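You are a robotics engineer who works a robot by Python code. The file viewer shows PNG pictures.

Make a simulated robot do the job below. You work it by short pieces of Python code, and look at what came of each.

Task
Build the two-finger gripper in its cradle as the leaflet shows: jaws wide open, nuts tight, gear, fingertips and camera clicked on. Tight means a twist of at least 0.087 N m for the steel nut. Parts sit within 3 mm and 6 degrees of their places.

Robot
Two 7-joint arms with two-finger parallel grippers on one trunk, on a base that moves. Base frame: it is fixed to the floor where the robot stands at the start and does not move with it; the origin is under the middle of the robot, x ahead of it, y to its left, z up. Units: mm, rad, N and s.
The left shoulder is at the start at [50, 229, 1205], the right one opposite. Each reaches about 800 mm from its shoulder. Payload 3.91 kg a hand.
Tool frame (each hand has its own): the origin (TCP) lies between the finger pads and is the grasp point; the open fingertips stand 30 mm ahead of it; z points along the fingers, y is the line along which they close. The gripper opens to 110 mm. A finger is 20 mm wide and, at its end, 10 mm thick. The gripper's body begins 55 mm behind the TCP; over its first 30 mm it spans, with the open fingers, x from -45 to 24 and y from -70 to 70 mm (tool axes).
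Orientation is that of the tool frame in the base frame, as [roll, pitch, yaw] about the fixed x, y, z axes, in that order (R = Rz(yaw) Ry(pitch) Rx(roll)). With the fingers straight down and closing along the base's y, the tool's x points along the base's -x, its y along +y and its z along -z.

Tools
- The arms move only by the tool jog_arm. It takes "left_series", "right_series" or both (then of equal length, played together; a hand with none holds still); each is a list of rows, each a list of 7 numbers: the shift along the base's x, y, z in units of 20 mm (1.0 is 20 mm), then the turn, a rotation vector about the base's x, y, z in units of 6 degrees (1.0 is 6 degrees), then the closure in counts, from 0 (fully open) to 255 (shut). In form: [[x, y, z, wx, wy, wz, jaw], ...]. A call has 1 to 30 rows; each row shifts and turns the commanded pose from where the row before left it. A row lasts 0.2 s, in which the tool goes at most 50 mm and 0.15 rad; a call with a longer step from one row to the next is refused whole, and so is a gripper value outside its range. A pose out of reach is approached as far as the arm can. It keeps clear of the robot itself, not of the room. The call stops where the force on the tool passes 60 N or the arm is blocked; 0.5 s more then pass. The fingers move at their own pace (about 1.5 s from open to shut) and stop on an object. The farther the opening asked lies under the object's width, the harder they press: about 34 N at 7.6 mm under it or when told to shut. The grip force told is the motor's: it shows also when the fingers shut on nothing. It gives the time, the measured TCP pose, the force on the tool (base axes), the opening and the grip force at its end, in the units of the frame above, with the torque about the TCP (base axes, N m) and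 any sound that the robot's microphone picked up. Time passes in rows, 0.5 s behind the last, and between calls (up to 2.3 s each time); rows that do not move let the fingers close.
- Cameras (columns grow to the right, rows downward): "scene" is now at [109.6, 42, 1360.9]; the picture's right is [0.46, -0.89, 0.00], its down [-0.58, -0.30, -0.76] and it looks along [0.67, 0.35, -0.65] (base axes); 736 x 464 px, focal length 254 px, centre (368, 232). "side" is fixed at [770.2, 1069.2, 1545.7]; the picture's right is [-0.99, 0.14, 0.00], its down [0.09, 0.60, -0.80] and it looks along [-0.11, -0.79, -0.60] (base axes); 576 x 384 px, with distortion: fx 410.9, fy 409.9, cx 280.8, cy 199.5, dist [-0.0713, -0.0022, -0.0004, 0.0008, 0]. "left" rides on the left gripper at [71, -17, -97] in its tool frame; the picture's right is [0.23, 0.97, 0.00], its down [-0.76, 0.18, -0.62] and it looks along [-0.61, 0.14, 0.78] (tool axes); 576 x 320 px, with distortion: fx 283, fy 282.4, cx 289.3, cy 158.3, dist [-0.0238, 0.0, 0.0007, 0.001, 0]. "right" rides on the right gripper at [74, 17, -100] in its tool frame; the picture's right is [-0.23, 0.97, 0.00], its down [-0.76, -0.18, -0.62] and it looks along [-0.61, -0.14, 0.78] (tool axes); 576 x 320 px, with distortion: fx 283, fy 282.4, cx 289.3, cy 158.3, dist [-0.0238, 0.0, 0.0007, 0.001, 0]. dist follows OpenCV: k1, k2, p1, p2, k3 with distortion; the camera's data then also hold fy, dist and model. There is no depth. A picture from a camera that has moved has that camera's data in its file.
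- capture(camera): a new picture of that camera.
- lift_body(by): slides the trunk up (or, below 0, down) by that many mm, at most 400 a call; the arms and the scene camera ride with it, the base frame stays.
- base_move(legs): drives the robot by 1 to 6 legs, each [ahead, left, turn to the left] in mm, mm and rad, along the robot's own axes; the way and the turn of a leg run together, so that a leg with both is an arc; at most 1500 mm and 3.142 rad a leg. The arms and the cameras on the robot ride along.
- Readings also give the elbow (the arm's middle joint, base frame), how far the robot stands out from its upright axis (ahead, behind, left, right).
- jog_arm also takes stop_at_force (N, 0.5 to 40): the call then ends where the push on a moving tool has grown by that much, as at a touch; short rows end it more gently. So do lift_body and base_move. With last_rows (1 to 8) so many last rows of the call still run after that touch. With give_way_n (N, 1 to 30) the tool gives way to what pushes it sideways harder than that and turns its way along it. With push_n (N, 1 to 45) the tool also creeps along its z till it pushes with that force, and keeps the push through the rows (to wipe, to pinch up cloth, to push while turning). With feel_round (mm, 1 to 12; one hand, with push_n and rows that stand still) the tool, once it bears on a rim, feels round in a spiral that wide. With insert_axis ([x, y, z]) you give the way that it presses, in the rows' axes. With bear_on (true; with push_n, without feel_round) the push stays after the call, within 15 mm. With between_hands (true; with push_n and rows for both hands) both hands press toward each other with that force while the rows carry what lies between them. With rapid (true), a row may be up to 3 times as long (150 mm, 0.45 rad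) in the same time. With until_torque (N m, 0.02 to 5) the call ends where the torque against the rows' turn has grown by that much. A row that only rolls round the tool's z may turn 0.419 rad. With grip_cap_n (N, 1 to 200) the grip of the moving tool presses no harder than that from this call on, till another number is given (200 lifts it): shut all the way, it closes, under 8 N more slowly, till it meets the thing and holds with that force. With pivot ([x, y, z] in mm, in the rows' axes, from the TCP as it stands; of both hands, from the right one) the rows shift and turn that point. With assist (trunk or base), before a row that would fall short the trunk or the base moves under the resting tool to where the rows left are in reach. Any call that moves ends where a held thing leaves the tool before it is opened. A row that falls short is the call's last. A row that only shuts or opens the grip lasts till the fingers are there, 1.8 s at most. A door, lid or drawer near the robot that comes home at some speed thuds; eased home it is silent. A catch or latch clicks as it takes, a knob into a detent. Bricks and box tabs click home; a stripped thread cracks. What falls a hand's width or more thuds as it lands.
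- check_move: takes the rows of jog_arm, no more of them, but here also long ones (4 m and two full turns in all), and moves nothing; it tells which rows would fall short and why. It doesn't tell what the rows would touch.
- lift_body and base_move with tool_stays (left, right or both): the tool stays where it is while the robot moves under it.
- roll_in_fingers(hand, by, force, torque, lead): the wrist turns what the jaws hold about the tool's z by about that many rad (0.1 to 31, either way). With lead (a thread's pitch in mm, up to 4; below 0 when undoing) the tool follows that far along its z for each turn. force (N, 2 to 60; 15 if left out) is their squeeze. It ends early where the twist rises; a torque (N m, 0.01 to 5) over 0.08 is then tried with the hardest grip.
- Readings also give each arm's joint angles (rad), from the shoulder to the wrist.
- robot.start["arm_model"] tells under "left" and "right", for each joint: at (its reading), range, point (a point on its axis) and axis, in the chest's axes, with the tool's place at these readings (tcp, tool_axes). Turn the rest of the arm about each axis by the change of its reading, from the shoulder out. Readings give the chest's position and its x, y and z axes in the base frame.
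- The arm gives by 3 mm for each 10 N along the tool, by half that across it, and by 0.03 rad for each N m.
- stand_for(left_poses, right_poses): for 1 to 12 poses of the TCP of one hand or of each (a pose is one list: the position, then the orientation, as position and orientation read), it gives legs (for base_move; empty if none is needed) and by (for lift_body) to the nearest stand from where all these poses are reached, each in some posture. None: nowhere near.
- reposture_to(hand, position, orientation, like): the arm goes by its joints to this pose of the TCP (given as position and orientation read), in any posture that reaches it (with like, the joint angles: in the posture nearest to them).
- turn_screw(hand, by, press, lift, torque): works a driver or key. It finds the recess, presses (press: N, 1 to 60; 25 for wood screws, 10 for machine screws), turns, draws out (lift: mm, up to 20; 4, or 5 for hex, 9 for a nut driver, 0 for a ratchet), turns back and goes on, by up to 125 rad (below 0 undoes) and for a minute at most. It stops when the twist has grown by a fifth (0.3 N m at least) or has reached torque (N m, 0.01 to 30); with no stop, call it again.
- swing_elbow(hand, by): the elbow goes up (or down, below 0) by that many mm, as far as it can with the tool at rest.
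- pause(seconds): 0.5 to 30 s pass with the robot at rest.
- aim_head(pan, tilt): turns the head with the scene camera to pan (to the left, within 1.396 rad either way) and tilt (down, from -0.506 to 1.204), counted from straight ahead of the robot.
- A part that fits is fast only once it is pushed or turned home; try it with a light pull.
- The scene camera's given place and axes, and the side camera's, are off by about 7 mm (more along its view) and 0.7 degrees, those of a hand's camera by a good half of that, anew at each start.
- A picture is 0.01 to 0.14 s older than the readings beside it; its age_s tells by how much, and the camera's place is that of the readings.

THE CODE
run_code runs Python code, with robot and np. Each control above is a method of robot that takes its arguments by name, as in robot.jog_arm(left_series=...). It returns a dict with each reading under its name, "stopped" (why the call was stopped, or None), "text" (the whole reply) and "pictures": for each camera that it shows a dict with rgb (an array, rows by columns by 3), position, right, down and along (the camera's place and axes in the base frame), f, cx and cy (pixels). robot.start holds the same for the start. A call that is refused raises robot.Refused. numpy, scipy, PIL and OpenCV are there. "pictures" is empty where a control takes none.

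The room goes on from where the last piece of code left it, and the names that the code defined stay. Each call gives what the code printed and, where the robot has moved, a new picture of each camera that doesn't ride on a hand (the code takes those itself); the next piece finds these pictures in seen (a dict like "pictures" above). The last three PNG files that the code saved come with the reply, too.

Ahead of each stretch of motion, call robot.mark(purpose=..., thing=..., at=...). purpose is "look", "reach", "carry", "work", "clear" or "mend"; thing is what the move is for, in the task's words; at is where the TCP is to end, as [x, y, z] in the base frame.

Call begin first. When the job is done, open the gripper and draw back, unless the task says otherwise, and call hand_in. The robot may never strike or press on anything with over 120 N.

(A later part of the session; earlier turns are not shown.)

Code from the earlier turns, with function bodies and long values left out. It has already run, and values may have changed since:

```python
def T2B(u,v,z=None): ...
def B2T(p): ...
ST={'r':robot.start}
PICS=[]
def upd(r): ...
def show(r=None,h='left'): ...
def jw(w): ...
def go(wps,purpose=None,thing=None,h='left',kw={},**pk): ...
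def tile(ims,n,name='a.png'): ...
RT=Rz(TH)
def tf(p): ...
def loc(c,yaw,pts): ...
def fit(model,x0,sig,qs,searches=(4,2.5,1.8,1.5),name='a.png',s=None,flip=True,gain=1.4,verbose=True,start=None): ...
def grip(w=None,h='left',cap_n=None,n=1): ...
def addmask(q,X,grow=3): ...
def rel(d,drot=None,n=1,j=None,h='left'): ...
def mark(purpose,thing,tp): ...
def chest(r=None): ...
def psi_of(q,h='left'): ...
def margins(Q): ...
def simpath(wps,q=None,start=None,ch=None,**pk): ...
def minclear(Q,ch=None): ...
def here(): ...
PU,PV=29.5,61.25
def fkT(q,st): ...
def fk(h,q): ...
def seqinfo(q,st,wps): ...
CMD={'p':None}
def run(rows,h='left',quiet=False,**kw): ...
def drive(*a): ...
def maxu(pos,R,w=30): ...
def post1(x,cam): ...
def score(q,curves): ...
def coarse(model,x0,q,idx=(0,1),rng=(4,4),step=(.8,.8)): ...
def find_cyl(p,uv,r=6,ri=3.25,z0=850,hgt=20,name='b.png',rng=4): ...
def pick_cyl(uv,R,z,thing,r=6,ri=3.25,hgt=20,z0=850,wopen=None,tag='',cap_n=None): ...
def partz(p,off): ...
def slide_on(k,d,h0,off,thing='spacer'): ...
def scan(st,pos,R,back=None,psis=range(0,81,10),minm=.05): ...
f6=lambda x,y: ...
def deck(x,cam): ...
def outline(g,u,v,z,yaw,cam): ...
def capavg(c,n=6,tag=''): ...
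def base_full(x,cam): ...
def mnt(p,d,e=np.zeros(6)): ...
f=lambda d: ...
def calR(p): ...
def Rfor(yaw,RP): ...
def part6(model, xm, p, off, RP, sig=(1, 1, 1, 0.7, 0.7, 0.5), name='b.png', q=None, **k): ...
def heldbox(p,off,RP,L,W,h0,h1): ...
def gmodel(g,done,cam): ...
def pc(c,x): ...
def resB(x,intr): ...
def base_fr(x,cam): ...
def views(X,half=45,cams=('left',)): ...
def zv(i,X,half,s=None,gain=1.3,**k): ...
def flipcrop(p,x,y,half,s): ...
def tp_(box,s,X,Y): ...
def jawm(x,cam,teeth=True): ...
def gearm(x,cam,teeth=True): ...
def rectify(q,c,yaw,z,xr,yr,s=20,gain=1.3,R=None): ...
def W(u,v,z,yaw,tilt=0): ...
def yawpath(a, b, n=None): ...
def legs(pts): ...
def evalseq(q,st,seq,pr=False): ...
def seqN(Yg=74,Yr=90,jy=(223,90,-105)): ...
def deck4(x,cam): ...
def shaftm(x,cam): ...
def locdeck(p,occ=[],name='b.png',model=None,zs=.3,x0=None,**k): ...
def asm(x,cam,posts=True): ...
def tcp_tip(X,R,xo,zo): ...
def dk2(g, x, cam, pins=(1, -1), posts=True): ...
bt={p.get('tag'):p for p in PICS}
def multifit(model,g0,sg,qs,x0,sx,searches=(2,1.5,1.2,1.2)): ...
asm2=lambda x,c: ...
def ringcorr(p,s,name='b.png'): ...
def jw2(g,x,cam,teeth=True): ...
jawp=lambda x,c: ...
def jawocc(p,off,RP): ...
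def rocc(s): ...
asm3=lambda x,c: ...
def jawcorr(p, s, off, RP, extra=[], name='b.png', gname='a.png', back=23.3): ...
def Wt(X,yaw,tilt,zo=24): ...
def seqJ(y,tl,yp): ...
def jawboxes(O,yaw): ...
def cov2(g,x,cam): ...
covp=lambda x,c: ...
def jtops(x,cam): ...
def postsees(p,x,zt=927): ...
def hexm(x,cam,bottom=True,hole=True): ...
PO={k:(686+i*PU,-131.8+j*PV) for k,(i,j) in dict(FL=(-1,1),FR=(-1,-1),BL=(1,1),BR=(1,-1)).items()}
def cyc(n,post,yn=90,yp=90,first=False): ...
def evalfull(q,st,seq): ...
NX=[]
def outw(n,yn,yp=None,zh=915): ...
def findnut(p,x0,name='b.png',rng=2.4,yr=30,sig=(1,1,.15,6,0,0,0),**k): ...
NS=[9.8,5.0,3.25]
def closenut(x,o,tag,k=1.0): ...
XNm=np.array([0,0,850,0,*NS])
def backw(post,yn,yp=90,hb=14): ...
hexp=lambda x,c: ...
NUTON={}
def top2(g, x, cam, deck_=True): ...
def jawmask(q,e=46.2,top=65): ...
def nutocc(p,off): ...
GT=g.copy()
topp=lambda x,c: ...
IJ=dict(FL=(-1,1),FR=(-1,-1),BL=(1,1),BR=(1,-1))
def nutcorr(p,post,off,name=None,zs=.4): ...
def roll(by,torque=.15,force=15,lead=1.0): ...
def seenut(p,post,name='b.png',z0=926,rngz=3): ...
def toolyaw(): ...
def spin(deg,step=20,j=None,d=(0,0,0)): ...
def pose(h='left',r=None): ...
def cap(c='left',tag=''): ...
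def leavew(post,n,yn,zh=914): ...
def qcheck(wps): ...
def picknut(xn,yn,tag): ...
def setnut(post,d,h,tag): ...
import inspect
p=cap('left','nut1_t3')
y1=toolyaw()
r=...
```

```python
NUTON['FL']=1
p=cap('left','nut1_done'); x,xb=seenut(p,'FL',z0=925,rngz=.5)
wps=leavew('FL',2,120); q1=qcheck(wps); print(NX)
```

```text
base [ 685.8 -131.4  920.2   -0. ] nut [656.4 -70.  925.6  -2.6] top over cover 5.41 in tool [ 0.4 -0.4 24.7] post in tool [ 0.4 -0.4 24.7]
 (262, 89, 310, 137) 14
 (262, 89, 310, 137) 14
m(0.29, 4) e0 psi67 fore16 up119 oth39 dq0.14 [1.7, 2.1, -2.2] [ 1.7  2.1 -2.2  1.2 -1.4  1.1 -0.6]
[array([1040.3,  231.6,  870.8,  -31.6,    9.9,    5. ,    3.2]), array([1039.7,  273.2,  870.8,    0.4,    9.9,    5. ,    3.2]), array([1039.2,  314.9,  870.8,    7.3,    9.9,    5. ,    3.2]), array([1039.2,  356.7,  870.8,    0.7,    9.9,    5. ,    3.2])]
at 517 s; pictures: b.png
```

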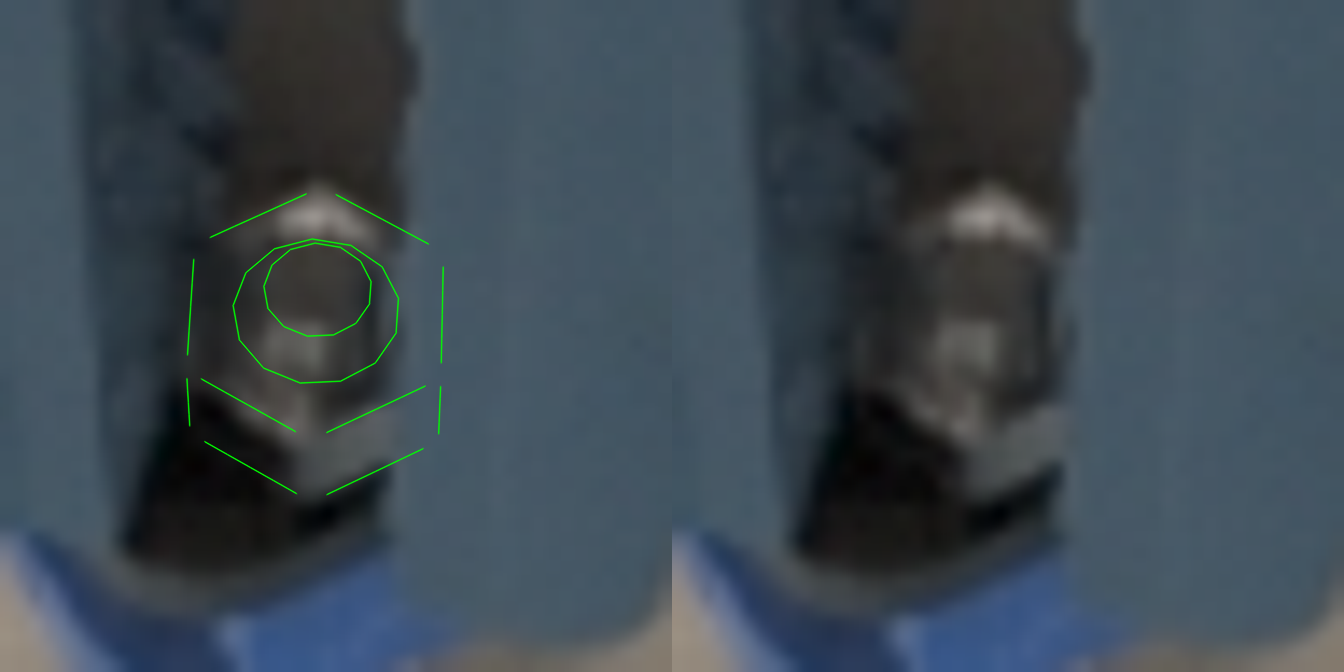

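```python
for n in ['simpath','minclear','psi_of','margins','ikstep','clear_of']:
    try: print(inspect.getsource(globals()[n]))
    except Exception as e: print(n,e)
q=np.array(ST['r']['left_joint angles']); st=chest()
Q,e=simpath(wps,q=q,start=fkT(q,st),ch=st,vmax=40)
for i,qq in enumerate(Q[::2]): print(i*2,B2T(fkT(qq,st)[0]).round(0),round(psi_of(qq)),minclear([qq],st),qq.round(2))
```

```text
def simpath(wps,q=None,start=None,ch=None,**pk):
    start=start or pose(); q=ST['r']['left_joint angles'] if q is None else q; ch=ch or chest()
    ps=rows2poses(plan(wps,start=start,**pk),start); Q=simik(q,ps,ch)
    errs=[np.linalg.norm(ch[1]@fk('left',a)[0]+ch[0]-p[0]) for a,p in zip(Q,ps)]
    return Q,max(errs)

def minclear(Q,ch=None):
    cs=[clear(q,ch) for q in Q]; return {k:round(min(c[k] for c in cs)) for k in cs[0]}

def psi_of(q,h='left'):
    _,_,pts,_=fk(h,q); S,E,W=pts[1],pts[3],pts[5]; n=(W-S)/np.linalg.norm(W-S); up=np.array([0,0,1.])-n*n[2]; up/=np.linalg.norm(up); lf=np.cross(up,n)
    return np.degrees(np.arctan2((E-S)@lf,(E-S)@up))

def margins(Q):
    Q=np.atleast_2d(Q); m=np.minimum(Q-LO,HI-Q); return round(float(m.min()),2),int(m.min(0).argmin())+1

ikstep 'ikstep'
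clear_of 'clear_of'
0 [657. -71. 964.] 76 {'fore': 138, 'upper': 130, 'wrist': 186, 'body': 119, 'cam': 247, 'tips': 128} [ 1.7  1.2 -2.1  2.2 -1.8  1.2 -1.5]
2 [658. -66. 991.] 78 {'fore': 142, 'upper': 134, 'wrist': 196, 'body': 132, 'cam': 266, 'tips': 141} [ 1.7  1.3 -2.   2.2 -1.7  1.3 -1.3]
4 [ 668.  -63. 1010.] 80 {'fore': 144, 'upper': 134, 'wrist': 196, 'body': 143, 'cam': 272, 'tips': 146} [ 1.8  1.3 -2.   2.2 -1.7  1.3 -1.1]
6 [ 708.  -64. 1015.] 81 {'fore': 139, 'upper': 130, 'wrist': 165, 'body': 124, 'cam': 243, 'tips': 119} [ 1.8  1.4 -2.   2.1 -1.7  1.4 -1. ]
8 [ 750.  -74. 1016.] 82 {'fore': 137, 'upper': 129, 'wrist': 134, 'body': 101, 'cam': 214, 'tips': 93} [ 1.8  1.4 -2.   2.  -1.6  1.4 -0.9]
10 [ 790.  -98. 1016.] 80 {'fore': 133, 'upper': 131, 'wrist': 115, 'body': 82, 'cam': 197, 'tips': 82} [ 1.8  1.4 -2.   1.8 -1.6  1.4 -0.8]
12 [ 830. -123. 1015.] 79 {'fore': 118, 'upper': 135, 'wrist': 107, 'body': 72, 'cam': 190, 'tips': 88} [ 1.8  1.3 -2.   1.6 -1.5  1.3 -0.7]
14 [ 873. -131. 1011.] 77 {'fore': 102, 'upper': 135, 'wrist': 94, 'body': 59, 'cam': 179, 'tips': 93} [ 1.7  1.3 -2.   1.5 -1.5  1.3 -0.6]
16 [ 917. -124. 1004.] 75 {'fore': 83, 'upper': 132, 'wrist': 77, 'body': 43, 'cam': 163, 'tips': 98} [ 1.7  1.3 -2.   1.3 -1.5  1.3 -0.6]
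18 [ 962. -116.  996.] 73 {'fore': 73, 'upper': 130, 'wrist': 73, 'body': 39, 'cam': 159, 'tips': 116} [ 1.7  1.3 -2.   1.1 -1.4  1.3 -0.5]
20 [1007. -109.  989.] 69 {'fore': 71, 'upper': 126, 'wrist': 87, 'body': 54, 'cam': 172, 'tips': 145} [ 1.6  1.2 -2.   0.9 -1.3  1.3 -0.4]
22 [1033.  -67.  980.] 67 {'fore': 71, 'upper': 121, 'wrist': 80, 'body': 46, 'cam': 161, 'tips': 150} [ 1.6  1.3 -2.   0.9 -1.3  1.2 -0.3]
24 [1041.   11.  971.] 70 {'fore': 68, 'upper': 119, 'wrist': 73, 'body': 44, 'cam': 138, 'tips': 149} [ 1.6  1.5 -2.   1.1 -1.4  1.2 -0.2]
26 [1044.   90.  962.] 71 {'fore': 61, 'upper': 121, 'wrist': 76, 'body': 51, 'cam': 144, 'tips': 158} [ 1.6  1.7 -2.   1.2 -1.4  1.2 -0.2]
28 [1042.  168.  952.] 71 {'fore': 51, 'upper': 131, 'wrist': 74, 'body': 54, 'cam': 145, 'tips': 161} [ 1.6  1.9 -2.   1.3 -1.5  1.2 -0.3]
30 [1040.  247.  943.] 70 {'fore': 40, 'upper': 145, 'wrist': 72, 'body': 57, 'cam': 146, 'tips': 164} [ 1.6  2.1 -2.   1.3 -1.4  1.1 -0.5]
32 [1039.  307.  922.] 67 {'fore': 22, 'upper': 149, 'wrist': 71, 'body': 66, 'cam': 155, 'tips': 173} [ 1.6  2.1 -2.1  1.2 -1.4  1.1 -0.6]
at 517 s; pictures: none, as the robot has not moved
```

```python
def swingq(q,dpsi):
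    q=np.array(q,float); p0,R0,_,_=fk('left',q); tgt=psi_of(q)+dpsi
    for it in range(400):
        p,R,pts,ax=fk('left',q); d=p-pts; J=np.vstack([np.cross(ax,d).T/1000,ax.T*.3])
        n=np.linalg.svd(J)[2][-1]; g=(psi_of(q+1e-4*n)-psi_of(q))/1e-4; e=tgt-psi_of(q)
        M=R0@R.T; er=np.r_[(p0-p)/1000,.15*(M[2,1]-M[1,2]),.15*(M[0,2]-M[2,0]),.15*(M[1,0]-M[0,1])]
        q=q+np.clip(e/g,-.03,.03)*n+np.linalg.pinv(J)@er
        if abs(e)<.05 and er@er<1e-9: break
    return q
def elbT(q,st): return B2T(st[1]@fk('left',q)[2][3]+st[0])
q=np.array(ST['r']['left_joint angles']); st=chest()
for dp in (0,-10,-20,-30,-40):
    qs=swingq(q,dp); print('dpsi',dp,'elbow',elbT(qs,st).round(0),qs.round(2))
    for n in (2,3):
        w=leavew('FL',n,120)+[W(NX[n][0],NX[n][1],896,120)]
        print('   nut',n,seqinfo(qs,st,w)[1])
```

```text
dpsi 0 elbow [ 842.  128. 1263.] [ 1.6  1.2 -2.1  2.1 -1.8  1.2 -1.5]
   nut 2 m(0.29, 4) e0 psi65 fore4 up119 oth39 dq0.13 [1.7, 2.1, -2.2]
   nut 3 m(0.29, 4) e0 psi67 fore0 up119 oth39 dq0.13 [1.8, 2.2, -2.2]
dpsi -10 elbow [ 834.  107. 1302.] [ 1.9  1.1 -2.4  2.1 -1.8  1.  -1.5]
   nut 2 m(0.13, 3) e0 psi87 fore-18 up102 oth39 dq0.14 [2.0, 2.2, -2.2]
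   nut 3 m(0.13, 3) e0 psi88 fore-20 up101 oth39 dq0.14 [2.0, 2.3, -2.1]
dpsi -20 elbow [ 818.   85. 1338.] [ 2.1  1.  -2.7  2.1 -1.7  0.9 -1.4]
   nut 2 m(0.01, 3) e0 psi92 fore-23 up95 oth39 dq0.18 [2.1, 2.3, -2.1]
   nut 3 m(0.01, 3) e0 psi93 fore-24 up95 oth39 dq0.18 [2.1, 2.3, -2.1]
dpsi -30 elbow [ 796.   62. 1370.] [ 2.2  0.8 -2.8  2.1 -1.6  0.7 -1.4]
   nut 2 m(0.01, 3) e0 psi92 fore-23 up95 oth39 dq0.18 [2.1, 2.3, -2.1]
   nut 3 m(0.01, 3) e0 psi93 fore-24 up95 oth39 dq0.18 [2.1, 2.3, -2.1]
dpsi -40 elbow [ 767.   40. 1396.] [ 2.2  0.7 -3.   2.1 -1.6  0.6 -1.4]
   nut 2 m(0.0, 3) e0 psi92 fore-23 up95 oth39 dq0.18 [2.1, 2.3, -2.1]
   nut 3 m(0.0, 3) e0 psi93 fore-24 up95 oth39 dq0.18 [2.1, 2.3, -2.1]
at 517 s; pictures: none, as the robot has not moved
```

```python
for dp in (5,10,15,20,30):
    qs=swingq(q,dp); print('dpsi',dp,'elbow',elbT(qs,st).round(0),qs.round(2))
    for n in (2,3):
        w=leavew('FL',n,120)+[W(NX[n][0],NX[n][1],896,120)]
        print('   nut',n,seqinfo(qs,st,w)[1])
w=leavew('FL',2,120)+[W(NX[2][0],NX[2][1],896,120)]
qe=seqinfo(q,st,w)[0]
for dp in (0,-10,-20,-30,-40):
    qs=swingq(qe,dp); print(dp,round(psi_of(qs)),elbT(qs,st).round(0),qs.round(2),margins(qs),minclear([qs],st))
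# what the earlier picks looked like
for k,v in bt.items():
    if 'nut' in k and ('pre' in k or 'hover' in k): print(k,[kk for kk in v.keys() if kk not in('rgb',)][:20]); break
```

```text
dpsi 5 elbow [ 844.  138. 1243.] [ 1.4  1.2 -1.9  2.1 -1.9  1.2 -1.5]
   nut 2 m(0.29, 4) e0 psi51 fore17 up112 oth39 dq0.13 [1.5, 2.0, -2.3]
   nut 3 m(0.27, 3) e0 psi53 fore12 up112 oth39 dq0.13 [1.6, 2.1, -2.3]
dpsi 10 elbow [ 844.  147. 1222.] [ 1.2  1.2 -1.6  2.1 -1.9  1.3 -1.5]
   nut 2 m(0.29, 4) e0 psi37 fore28 up97 oth39 dq0.13 [1.3, 1.9, -2.3]
   nut 3 m(0.23, 3) e0 psi38 fore23 up97 oth39 dq0.13 [1.4, 2.0, -2.3]
dpsi 15 elbow [ 842.  155. 1202.] [ 1.   1.2 -1.4  2.1 -1.9  1.4 -1.6]
   nut 2 m(0.29, 4) e0 psi25 fore34 up83 oth39 dq0.15 [1.0, 1.9, -2.2]
   nut 3 m(0.22, 3) e0 psi24 fore31 up83 oth39 dq0.16 [1.1, 1.9, -2.3]
dpsi 20 elbow [ 838.  163. 1181.] [ 0.8  1.2 -1.1  2.1 -2.   1.5 -1.6]
   nut 2 m(0.29, 4) e0 psi15 fore37 up72 oth39 dq0.16 [0.8, 1.8, -2.1]
   nut 3 m(0.27, 3) e0 psi13 fore35 up72 oth39 dq0.18 [0.9, 1.9, -2.3]
dpsi 30 elbow [ 825.  176. 1140.] [ 0.5  1.1 -0.8  2.1 -2.   1.6 -1.7]
   nut 2 m(0.29, 4) e0 psi4 fore26 up61 oth39 dq0.44 [0.4, 1.8, -1.9]
   nut 3 m(0.29, 4) e0 psi-2 fore26 up61 oth39 dq0.45 [0.5, 1.8, -2.1]
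0 65 [ 789.  397. 1231.] [ 1.7  2.1 -2.2  1.1 -1.4  1.1 -0.7] (0.33, 3) {'fore': 4, 'upper': 139, 'wrist': 75, 'body': 79, 'cam': 167, 'tips': 186}
-10 55 [ 799.  387. 1252.] [ 1.6  2.1 -2.3  1.1 -1.2  1.  -0.7] (0.3, 3) {'fore': 14, 'upper': 146, 'wrist': 75, 'body': 79, 'cam': 167, 'tips': 186}
-20 45 [ 808.  372. 1270.] [ 1.4  2.  -2.3  1.1 -1.1  0.9 -0.7] (0.3, 3) {'fore': 22, 'upper': 153, 'wrist': 75, 'body': 79, 'cam': 167, 'tips': 186}
-30 35 [ 818.  354. 1286.] [ 1.2  1.9 -2.2  1.1 -0.9  0.8 -0.8] (0.32, 3) {'fore': 28, 'upper': 160, 'wrist': 75, 'body': 79, 'cam': 167, 'tips': 186}
-40 25 [ 826.  334. 1298.] [ 1.   1.9 -2.2  1.1 -0.7  0.7 -0.9] (0.37, 3) {'fore': 34, 'upper': 166, 'wrist': 75, 'body': 79, 'cam': 167, 'tips': 186}
at 517 s; pictures: none, as the robot has not moved
```

```python
t=here(); y0=toolyaw()
mark('clear','nut',[t[0]+4,t[1]+8,1012]); grip(19)
w0=[W(t[0],t[1],t[2]+22,y0),W(t[0]+4,t[1]+8,1012,y0+25)]
go(w0,vmax=36,blend=14)
q=np.array(ST['r']['left_joint angles']); st=chest()
def restw(n,yn=120,zh=914):
    y0=toolyaw(); u,v=NX[n][:2]; Y=lambda f:y0+(yn-y0)*f
    return [W(735,-65,1016,Y(.18)),W(850,-135,1015,Y(.47)),W(1030,-105,985,Y(.88)),W(1045,60,965,yn)+(jw(22),),W(u,v-25,zh+24,yn),W(u,v,zh,yn)]
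for dp in (0,10,14,18,22):
    qs=swingq(q,dp); print('dpsi',dp,'elbow',elbT(qs,st).round(0),qs.round(2),seqinfo(qs,st,restw(2)+[W(NX[2][0],NX[2][1],896,120)])[1])
```

```text
t=517.8 stop=None T=[657.2 -71.2 950.2] F=[0.3, -0.9, -0.3] M=[0.02, -0.04, -0.01] w=19.6 g=0.2 q=[1.625, 1.192, -2.093, 2.138, -1.826, 1.176, -1.497] elbT=[ 843.7  126.2 1265.2] chest=[251.5, 285.7, 1265.9]
  >> left joints allow a turn about the tool's z of: [1.571, -4.538]
  >> stops so far: 1
   read-cmd [0.22, 0.05, 0.0]
t=519.5 stop=None T=[ 660.3  -61.9 1012.7] F=[0.0, -0.2, 0.5] M=[0.02, -0.01, -0.03] w=19.6 g=0.2 q=[1.724, 1.304, -1.979, 2.231, -1.695, 1.339, -1.127] elbT=[ 850.1  157.5 1272.9] chest=[251.5, 285.8, 1265.9]
  >> left joints allow a turn about the tool's z of: [1.745, -4.014]
  >> stops so far: 1
   read-cmd [-0.09, 0.32, 0.7]
   err [-0.3, 0.26, 0.7] [-0.07, 0.24, -0.21]
dpsi 0 elbow [ 850.  161. 1273.] [ 1.7  1.3 -2.   2.2 -1.7  1.3 -1.1] m(0.29, 4) e0 psi64 fore6 up119 oth38 dq0.13 [1.7, 2.1, -2.2]
dpsi 10 elbow [ 849.  171. 1228.] [ 1.1  1.3 -1.3  2.2 -1.8  1.5 -1.1] m(0.29, 4) e0 psi27 fore33 up92 oth38 dq0.15 [1.1, 1.9, -2.2]
dpsi 14 elbow [ 847.  175. 1210.] [ 0.9  1.3 -1.1  2.2 -1.8  1.6 -1.2] m(0.29, 4) e0 psi17 fore37 up83 oth39 dq0.16 [0.8, 1.8, -2.1]
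dpsi 18 elbow [ 843.  177. 1192.] [ 0.7  1.3 -0.9  2.2 -1.8  1.6 -1.2] m(0.29, 4) e0 psi11 fore38 up74 oth39 dq0.21 [0.6, 1.8, -2.0]
dpsi 22 elbow [ 838.  179. 1174.] [ 0.6  1.2 -0.7  2.2 -1.9  1.7 -1.2] m(0.29, 4) e0 psi7 fore31 up67 oth39 dq0.30 [0.5, 1.8, -1.9]
at 520 s; pictures: scene, side
```

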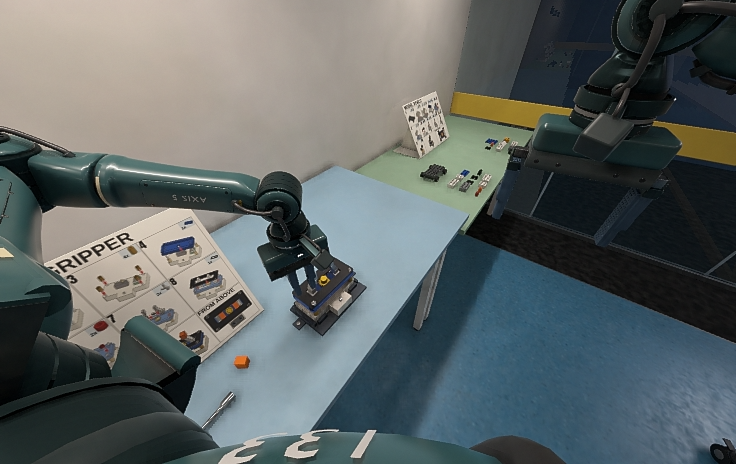

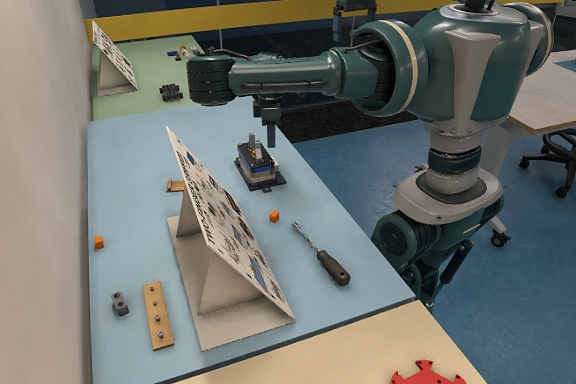

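```python
mark('reach','nut',[NX[2][0],NX[2][1],914])
CMD['p']=None; r=upd(robot.swing_elbow(hand='left',by=-62)); show(r)
wps=restw(2); qcheck(wps+[W(NX[2][0],NX[2][1],896,120)])
```

```text
t=521.0 stop=None T=[ 660.1  -61.7 1012.2] F=[-0.5, -0.9, 0.4] M=[0.01, 0.05, -0.02] w=19.6 g=0.1 q=[1.035, 1.307, -1.216, 2.229, -1.772, 1.522, -1.159] elbT=[ 847.   169.8 1220.6] chest=[251.4, 286.9, 1264.1]
  >> stops so far: 1
m(0.3, 4) e0 psi24 fore34 up88 oth38 dq0.15 [1.0, 1.9, -2.2] [ 1.   1.9 -2.2  1.1 -0.6  0.7 -0.9]
at 521 s; pictures: scene, side
```

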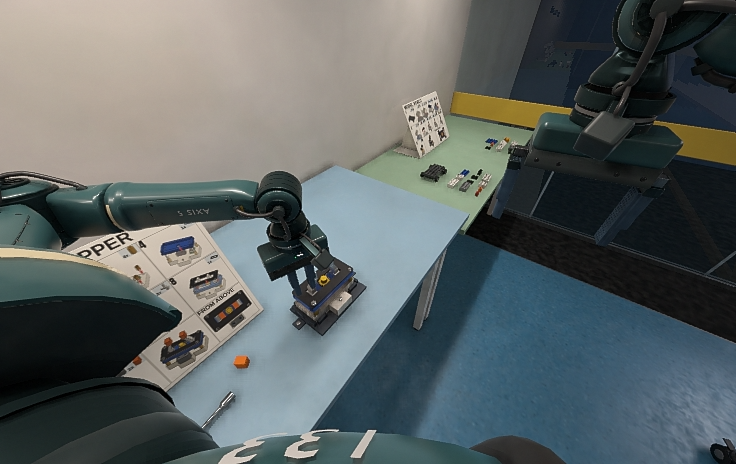

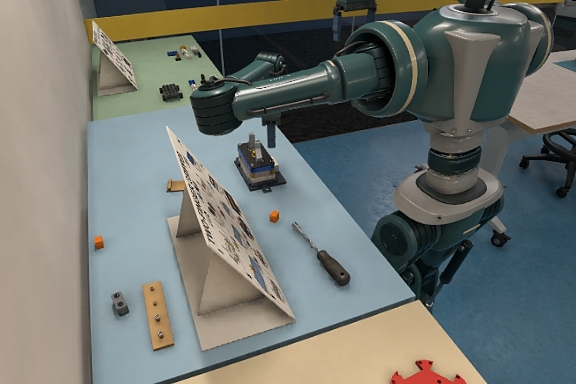

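```python
go(wps,'reach','nut',vmax=36,blend=14)
q=np.array(ST['r']['left_joint angles']); print(round(psi_of(q)),minclear([q]))
p=cap('left','nut2_hover'); xn=findnut(p,[*NX[2][:2],870.7,30,*NS]); print(xn)
qcheck([W(xn[0],xn[1],896,120)])
```

```text
t=528.3 stop=None T=[1039.2  314.7  915.3] F=[-0.9, 0.0, 0.4] M=[0.01, 0.0, 0.0] w=21.4 g=0.0 q=[0.864, 1.916, -2.058, 1.166, -0.614, 0.742, -0.913] elbT=[ 824.   332.3 1315.6] chest=[251.3, 286.9, 1264.2]
  >> left joints allow a turn about the tool's z of: [2.269, -4.363]
  >> stops so far: 1
   read-cmd [-0.03, -0.2, 1.3]
   err [-0.03, -0.2, 1.3] [0.11, 0.05, -0.17]
24 {'fore': 45, 'upper': 181, 'wrist': 72, 'body': 70, 'cam': 158, 'tips': 177}
fit [1039.88, 313.65, 870.69, 32.15, 9.8, 5.0, 3.25] 
  sd [0.13, 0.12, 0.15, 3.01, 0.0, 0.0, 0.0] med px 0.2
[1039.9  313.7  870.7   32.2    9.8    5.     3.2]
m(0.43, 3) e0 psi22 fore36 up167 oth74 dq0.04 [0.9, 1.9, -2.1] [ 0.9  1.9 -2.1  1.1 -0.6  0.7 -0.9]
at 528 s; pictures: scene, side, b.png
```

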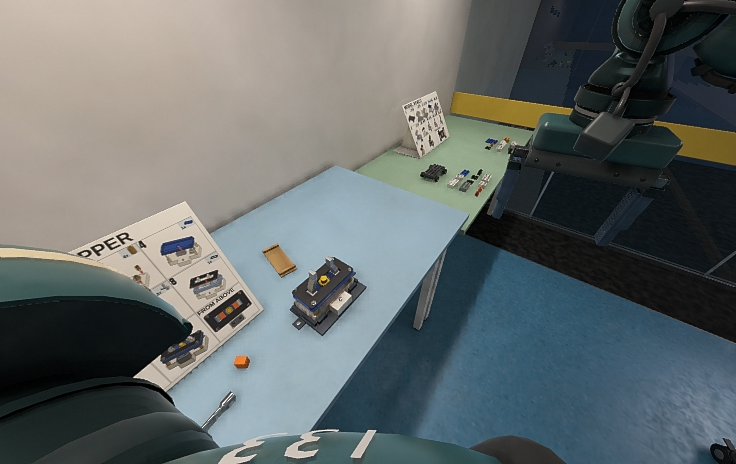

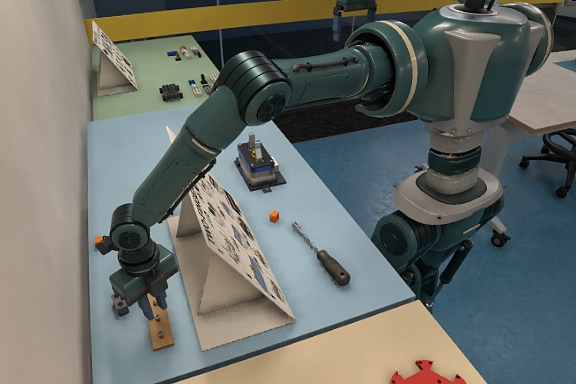

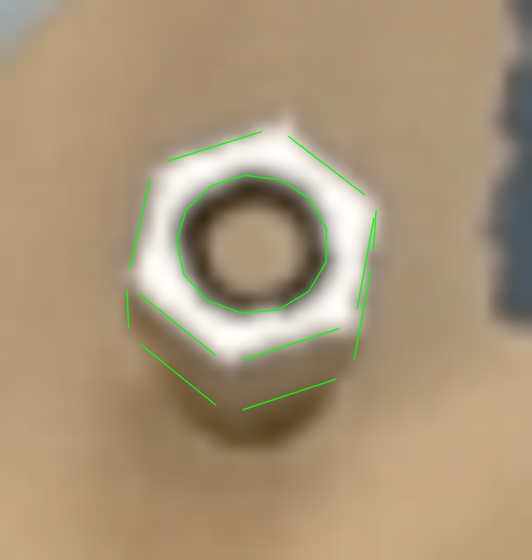

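```python
p,x,o=picknut(xn,120,'nut2')
p,x,off,RP=closenut(x,o,'nut2')
wps=backw('FR',120,112); q1=qcheck(wps)
```

```text
t=529.7 stop=None T=[1038.9  313.4  895.3] F=[0.3, -0.2, 0.5] M=[-0.01, -0.02, 0.03] w=17.5 g=0.1 q=[0.906, 1.862, -2.142, 1.127, -0.557, 0.712, -0.937] elbT=[ 826.7  323.7 1306.3] chest=[251.3, 286.9, 1264.2]
  >> left joints allow a turn about the tool's z of: [2.269, -4.363]
  >> stops so far: 1
   read-cmd [-1.37, -0.6, 0.46]
   err [-0.99, -0.28, -0.9] [0.27, -0.03, 0.06]
fit [1039.97, 314.92, 870.66, 37.33, 9.8, 5.0, 3.25] 
  sd [0.22, 0.23, 0.48, 3.18, 0.0, 0.0, 0.0] med px 0.2
nut top in tool [-0.4 -1.7 24.8]
t=530.9 stop=None T=[1039.4  315.5  897.5] F=[-0.4, 0.0, 0.4] M=[0.0, 0.0, -0.02] w=9.1 g=34.1 q=[0.906, 1.864, -2.142, 1.124, -0.557, 0.716, -0.941] elbT=[ 828.4  326.6 1302.8] chest=[251.3, 286.9, 1264.2]
  >> left joints allow a turn about the tool's z of: [2.269, -4.363]
  >> stops so far: 1
   read-cmd [-1.89, 0.59, 1.57]
fit [1038.95, 315.83, 870.65, 38.61, 9.8, 5.0, 3.25] 
  sd [0.41, 0.32, 0.49, 5.52, 0.0, 0.0, 0.0] med px 0.3
nut top in tool [-0.7  0.2 27.3]
m(0.34, 6) e0 psi107 fore43 up81 oth40 dq0.16 [1.0, 0.9, -1.1] [ 1.   0.9 -1.1  1.7 -1.9  1.6  0.9]
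at 531 s; pictures: scene, side, b.png
```

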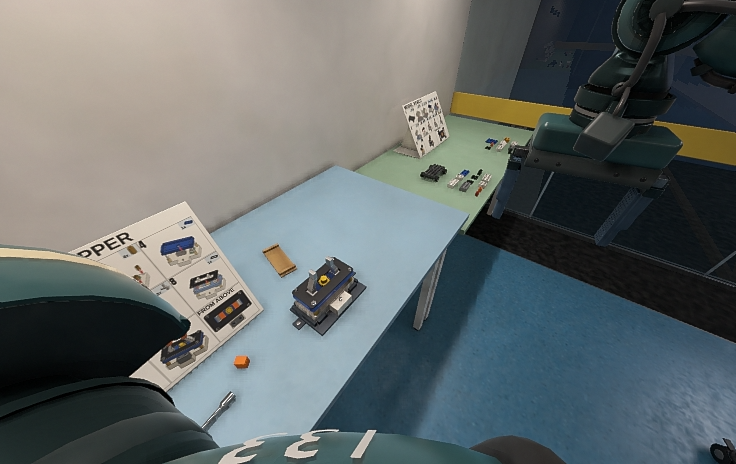

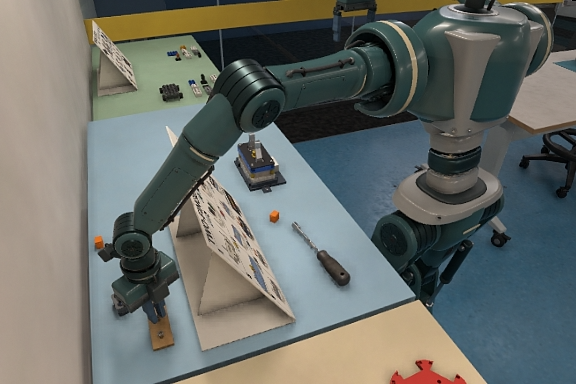

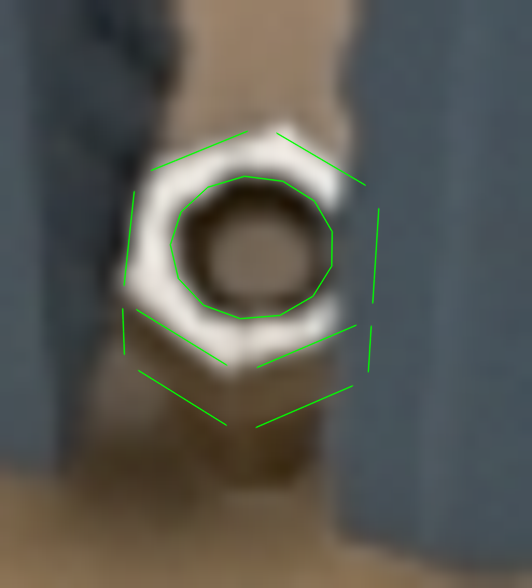

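```python
robot.mark(purpose='carry',thing='nut',at=[round(float(k),1) for k in T2B(PO['FR'][0],PO['FR'][1],956)])
go(wps,vmax=36,blend=14)
p=cap('left','nut2_over'); o1,RP1=part6(hexp,XNm,p,off,RP,sig=(.6,.3,.3,1,.3,3),name=None,searches=(1.5,1.2,1.0)); print(off,o1); off=(off+o1)/2
d,h=nutcorr(p,'FR',off,name='b.png')
```

```text
t=536.8 stop=None T=[ 658.9 -194.9  972.3] F=[0.2, -0.6, 0.4] M=[0.0, 0.0, 0.01] w=9.1 g=34.5 q=[1.009, 0.895, -1.133, 1.691, -1.908, 1.588, 0.937] elbT=[ 799.2   72.6 1160.2] chest=[251.3, 287.0, 1264.3]
  >> left joints allow a turn about the tool's z of: [3.84, -2.094]
  >> stops so far: 1
   read-cmd [0.61, -1.63, 1.65]
   err [2.41, -1.87, -0.4] [-0.15, 0.22, 0.15]
held part moved [0.06, -0.05, -0.01] [0.08, 0.0, 0.24] -> at [658.3, -193.94, 944.87] tilt/yaw [-0.14, 0.41, 30.99]
[-0.7  0.2 27.3] [-0.7  0.2 27.3]
base [ 688.3 -133.9  920.3    0.1] nut corr [ 0.6 -1.3] axis corr [ 0.2 -0.7] nut bottom over post top 12.59 tilt [-0.2 -0.1]
at 537 s; pictures: scene, side, b.png
```

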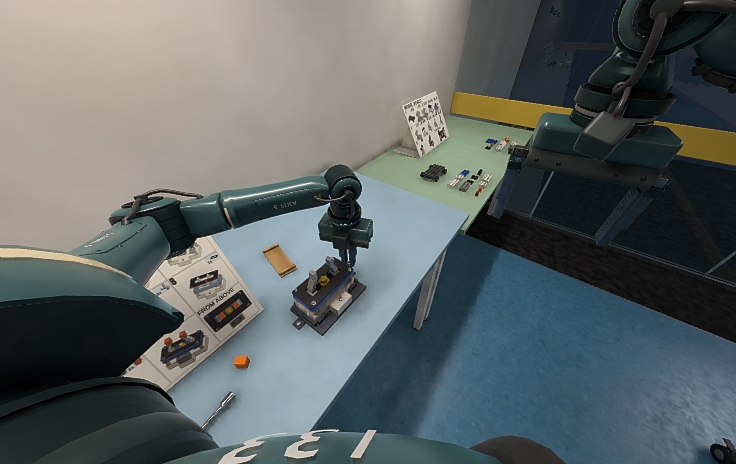

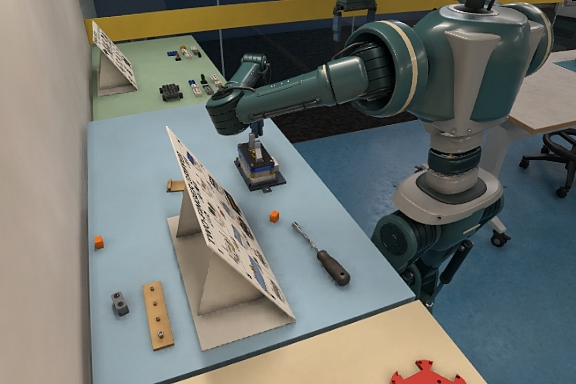

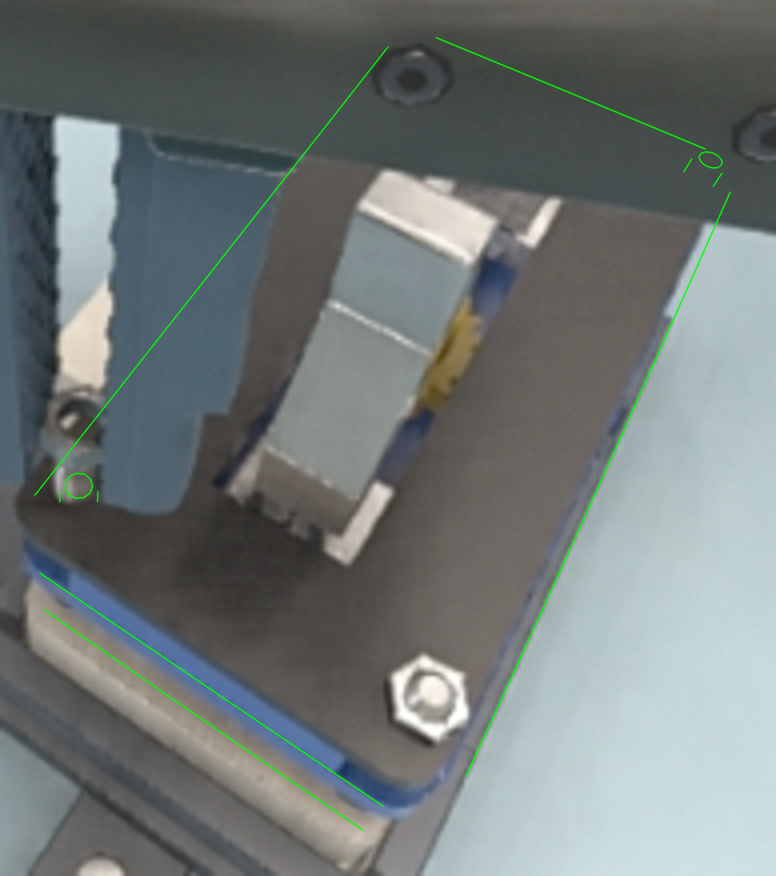

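```python
print(GT,PU,PV,NS)
q=tf(p)
xr=findnut(p,[715.5,-193,925.2,0,*NS],name=None,rng=3.6,sig=(1,1,.1,6,0,0,0))
L=lambda x:top2(x,q['position']) if False else topp(x,q['position'])
xa=[xr[0]-PU,xr[1]+PV,920.2,0]
tile([zv(q,(657,-193,927),22,12,gain=1.3,lines=L(xa)),zv(q,(715,-193,925),22,12,gain=1.3,lines=L(xa)+hexm(xr,q['position'])),zv(q,(657,-193,927),22,12,gain=1.3)],3,'b.png')
print(xa)
```

```text
[ -0.3  -0.2   3.2   7.    2.1 -18.6] 29.5 61.25 [9.8, 5.0, 3.25]
fit [715.17, -192.7, 925.2, -24.44, 9.8, 5.0, 3.25] 
  sd [0.1, 0.11, 0.1, 2.71, 0.0, 0.0, 0.0] med px 0.23
 (266, 79, 310, 123) 12
 (178, 22, 222, 66) 12
 (266, 79, 310, 123) 12
[np.float64(685.6740398276982), np.float64(-131.45488854378027), 920.2, 0]
at 537 s; pictures: b.png
```

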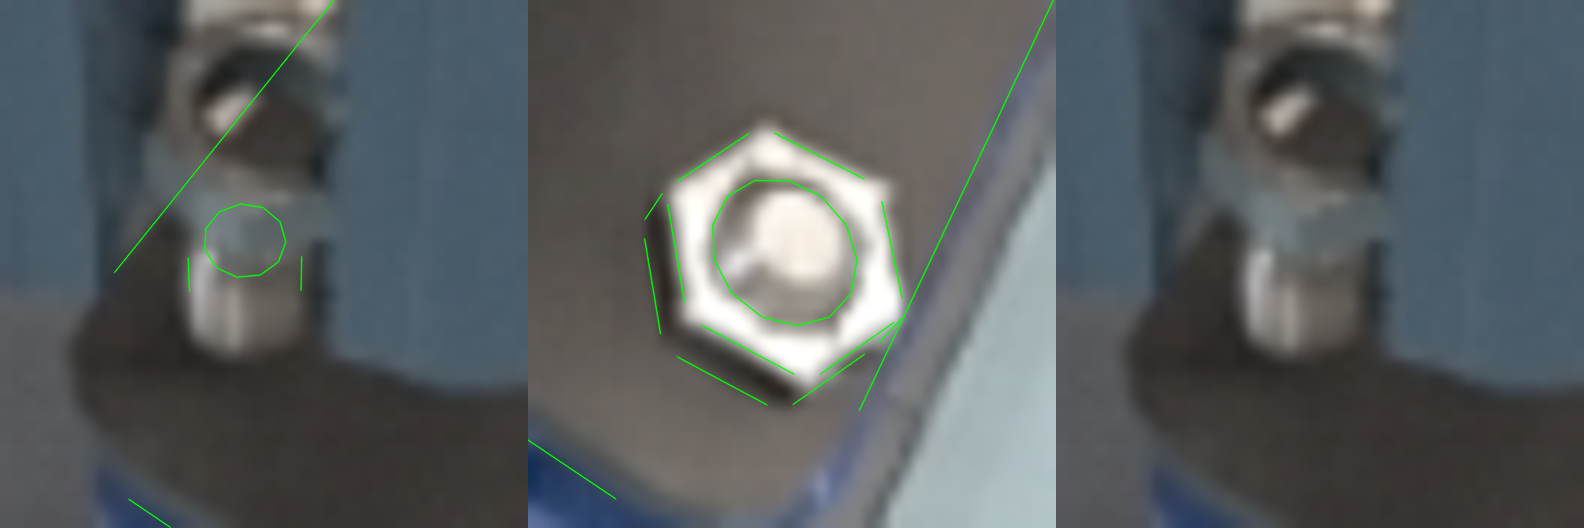

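```python
NUTY={'BR':-24.4,'FL':-3.}
def topn(x,cam):
    out=topp(x,cam)
    for k,y in NUTY.items():
        c=loc(x[:2],x[3],[IJ[k][0]*PU,IJ[k][1]*PV,0]); L=hexm([c[0],c[1],x[2]+5,y+x[3],*NS],cam,bottom=False); out+=L+L
    return out
BX=[685.8,-131.5,920.2,0]
def fitbase(q,name=None,zs=.3,rng=2.8):
    x=coarse(topn,BX,q,rng=(rng,rng),step=(.7,.7))
    return fit(topn,BX,[1.5,1.5,zs,.2],[q],searches=(1.6,1.3,1.1),name=name,start=x,verbose=False)
def nutcorr(p,post,off,name=None,zs=.4):
    q=jawmask(tf(p)); addmask(q,nutocc(p,off),1); x=fitbase(q,name,zs)
    P=loc(x[:2],x[3],[IJ[post][0]*PU,IJ[post][1]*PV,0])[:2]; c=partz(p,off); t,R=p['tool']; ax=B2T(t+R@[0,0,off[2]])
    h=c[2]-5-(x[2]+GT[3]); print('base',x.round(2),'nut corr',(P-c[:2]).round(2),'axis corr',(P-ax[:2]).round(2),'nut bottom over post top',round(h,2),'tilt',np.degrees((RT.T@R)[:2,2]).round(2)); return P-c[:2],h
d,h=nutcorr(p,'FR',off,name='b.png')
```

```text
base [ 686.3 -131.2  920.2   -0.6] nut corr [-2.1  1.8] axis corr [-2.5  2.4] nut bottom over post top 12.67 tilt [-0.2 -0.1]
at 537 s; pictures: b.png
```

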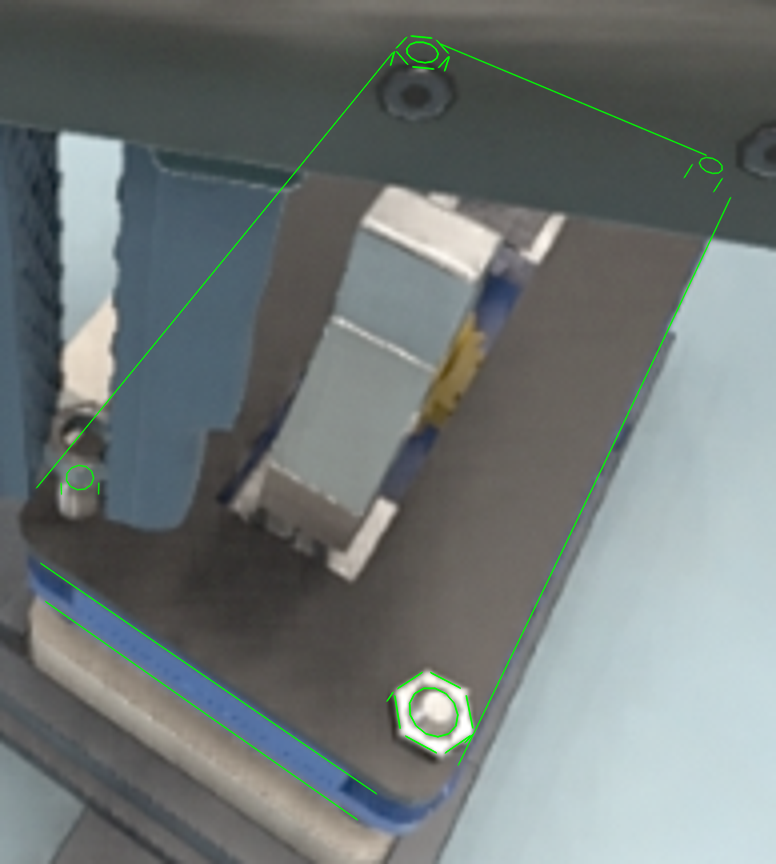

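```python
d,h=setnut('FR',d,h,'nut2')
```

```text
t=537.6 stop=None T=[ 655.9 -193.2  963.4] F=[-0.5, -0.3, 0.6] M=[0.0, -0.01, -0.01] w=9.1 g=33.8 q=[0.993, 0.892, -1.141, 1.691, -1.92, 1.571, 0.942] elbT=[ 799.5   73.8 1157.7] chest=[251.3, 286.9, 1264.3]
  >> left joints allow a turn about the tool's z of: [4.014, -2.094]
  >> stops so far: 1
   read-cmd [-0.32, -1.71, 1.92]
base [ 686.1 -131.   920.1   -0.5] nut corr [0.5 0.2] axis corr [0.1 0.8] nut bottom over post top 3.73 tilt [-0.2 -0.1]
t=539.6 stop=stopped in row 8 (left hand): the force on the tool changed by as much as was asked; the commanded pose now lies on the row's line, as far along as the tool got T=[ 656.  -193.8  956.8] F=[1.2, -1.2, 0.0] M=[-0.07, -0.05, 0.01] w=9.1 g=34.0 q=[0.983, 0.892, -1.145, 1.689, -1.93, 1.559, 0.944] elbT=[ 799.6   71.8 1155.6] chest=[251.5, 286.7, 1264.3]
  >> left joints allow a turn about the tool's z of: [4.014, -2.094]
  >> stops so far: 1
  >> stopped in row 8 (left hand): the force on the tool changed by as much as was asked; the commanded pose now lies on the row's line, as far along as the tool got
held part moved [0.05, -0.11, -0.06] [0.0, 0.0, -0.0] -> at [655.29, -192.7, 929.37] tilt/yaw [-0.34, 0.37, 30.74]
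base [ 685.9 -131.3  917.9   -0.5] nut corr [0.6 0.4] axis corr [0.2 0.9] nut bottom over post top -0.55 tilt [-0.2 -0.2]
at 540 s; pictures: scene, side, b.png
```

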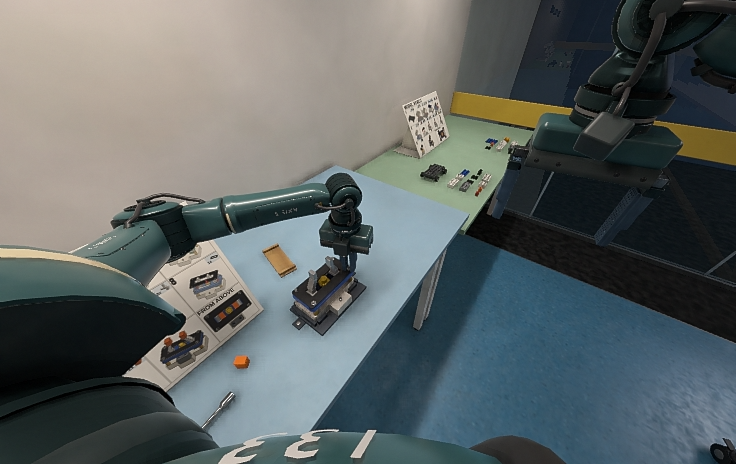

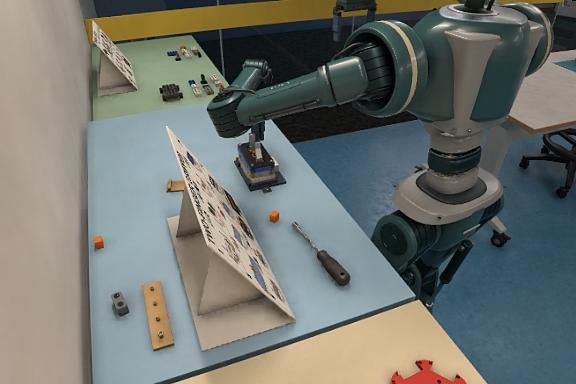

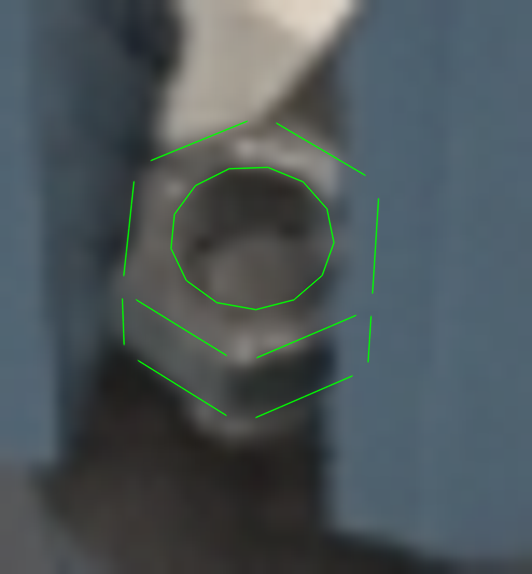

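```python
print([k for k in bt if 'nut' in k])
ims=[]
for k in ['nut1_on','nut2_over2','nut2_on']:
    pp=bt[k]; qq=tf(pp); c=B2T(pp['tool'][0]+pp['tool'][1]@[0,0,28]); ims.append(zv(qq,c,20,13,gain=1.6)); print(k,B2T(pp['tool'][0]))
tile(ims,3,'b.png')
p=bt['nut2_on']; q=jawmask(tf(p)); addmask(q,nutocc(p,off),1)
for zs in(.1,.4,2): print(fitbase(q,'c.png' if zs==.4 else None,zs).round(2))
```

```text
[]
Traceback (most recent call last):
  File "code209", line 4, in <module>
    pp=bt[k]; qq=tf(pp); c=B2T(pp['tool'][0]+pp['tool'][1]@[0,0,28]); ims.append(zv(qq,c,20,13,gain=1.6)); print(k,B2T(pp['tool'][0]))
       ~~^^^
KeyError: 'nut1_on'
at 540 s; pictures: none, as the robot has not moved
```

```python
bt={pp.get('tag'):pp for pp in PICS}
print([k for k in bt if k and 'nut' in k])
ims=[]
for k in ['nut1_on','nut2_over2','nut2_on']:
    pp=bt[k]; qq=tf(pp); c=B2T(pp['tool'][0]+pp['tool'][1]@[0,0,28]); ims.append(zv(qq,c,20,13,gain=1.6)); print(k,B2T(pp['tool'][0]))
tile(ims,3,'b.png')
p=bt['nut2_on']; q=jawmask(tf(p)); addmask(q,nutocc(p,off),1)
for zs in(.1,.4,2): print(fitbase(q,'c.png' if zs==.4 else None,zs).round(2))
```

```text
['nut0_hover', 'nut0_pre', 'nut0_held', 'nut0_over', 'nut0_over2', 'nut0_on', 'nut0_r1', 'nut0_r2', 'nut0_r3', 'nut0_t', 'nut0_t2', 'nut0_t3', 'nut1_hover', 'nut1_pre', 'nut1_held', 'nut1_over', 'nut1_over2', 'nut1_on', 'nut1_r1', 'nut1_rolled2', 'nut1_back', 'nut1_t1', 'nut1_t2', 'nut1_t3', 'nut1_done', 'nut2_hover', 'nut2_pre', 'nut2_held', 'nut2_over', 'nut2_over2', 'nut2_on']
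 (267, 92, 307, 132) 13
nut1_on [655.5 -71.6 955.4]
 (267, 92, 307, 132) 13
nut2_over2 [ 656.1 -192.7  963.2]
 (267, 92, 307, 132) 13
nut2_on [ 655.8 -193.1  956.8]
[ 686.  -132.1  920.2   -0.8]
[ 685.9 -131.3  917.9   -0.5]
[ 685.9 -131.2  917.8   -0.5]
at 540 s; pictures: b.png, c.png
```

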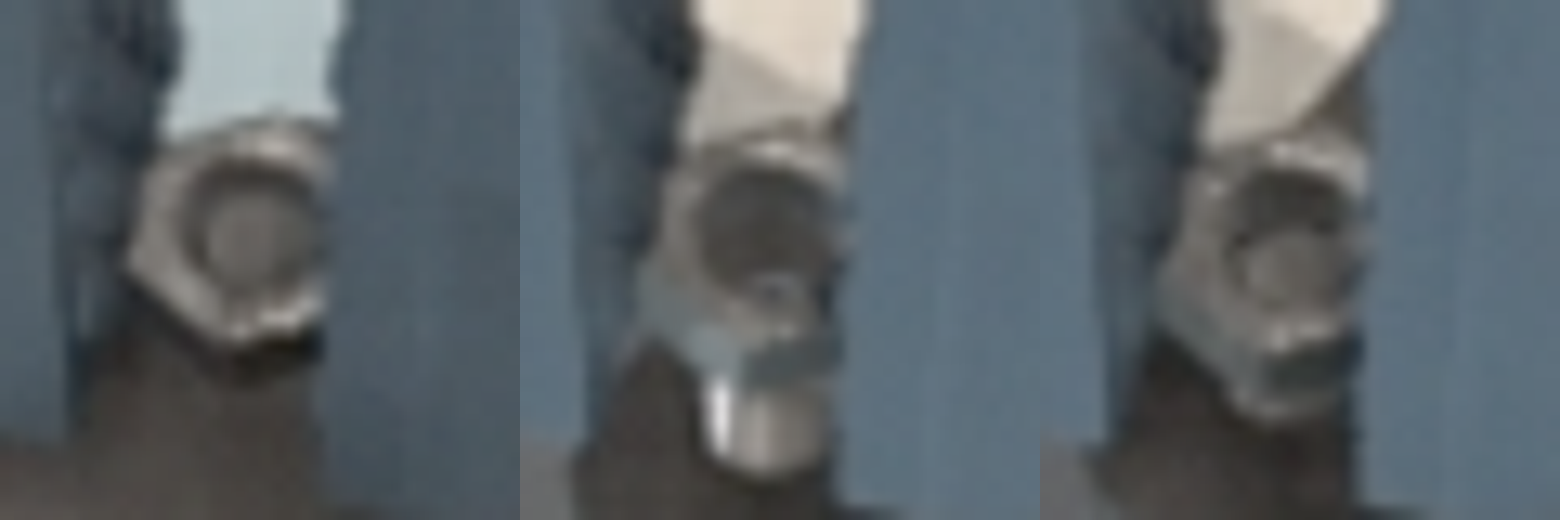

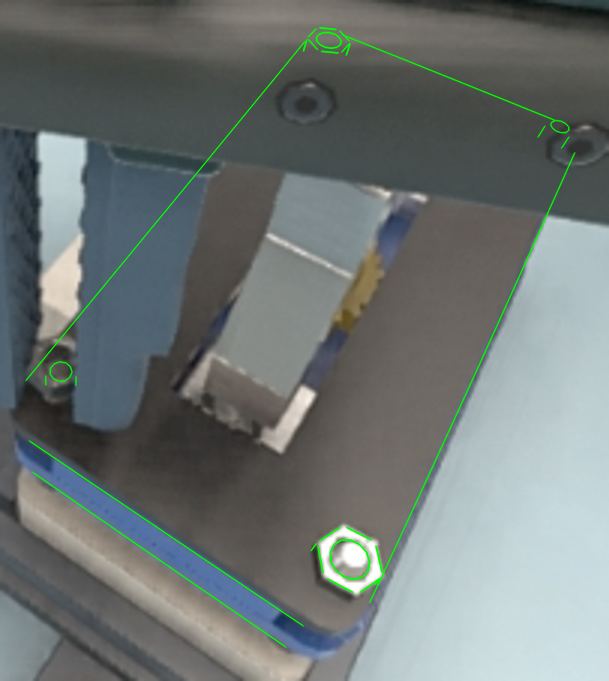

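```python
r=run(rel((.4,.3,-.3))+rel((0,0,-4),n=8),stop_at_force=5)
p=cap('left','nut2_on2'); o1,RP1=part6(hexp,XNm,p,off,RP,sig=(.6,.3,.3,1,.3,3),name=None,searches=(1.5,1.2,1.0)); d,h=nutcorr(p,'FR',o1)
ims=[]
for k in [bt['nut1_on'],bt['nut2_on'],p]:
    qq=tf(k); c=B2T(k['tool'][0]+k['tool'][1]@[0,0,28]); ims.append(zv(qq,c,20,13,gain=1.6))
tile(ims,3,'b.png')
```

```text
t=541.0 stop=stopped in row 4 (left hand): the force on the tool changed by as much as was asked; the commanded pose now lies on the row's line, as far along as the tool got T=[ 656.8 -190.8  958. ] F=[-0.9, -0.3, 0.1] M=[-0.01, 0.01, 0.02] w=9.0 g=34.7 q=[0.983, 0.895, -1.143, 1.695, -1.925, 1.562, 0.944] elbT=[ 802.6   73.2 1156.5] chest=[251.2, 286.9, 1264.3]
  >> left joints allow a turn about the tool's z of: [4.014, -2.094]
  >> stops so far: 1
  >> stopped in row 4 (left hand): the force on the tool changed by as much as was asked; the commanded pose now lies on the row's line, as far along as the tool got
held part moved [0.07, -0.15, -0.08] [0.0, 0.0, -0.0] -> at [655.59, -189.82, 931.46] tilt/yaw [-0.24, 0.37, 30.7]
base [ 686.1 -130.4  918.9   -0.4] nut corr [ 0.5 -1.6] axis corr [ 0.2 -1.2] nut bottom over post top 0.58 tilt [-0.2 -0.1]
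 (267, 92, 307, 132) 13
 (267, 92, 307, 132) 13
 (267, 92, 307, 132) 13
at 541 s; pictures: scene, side, b.png
```

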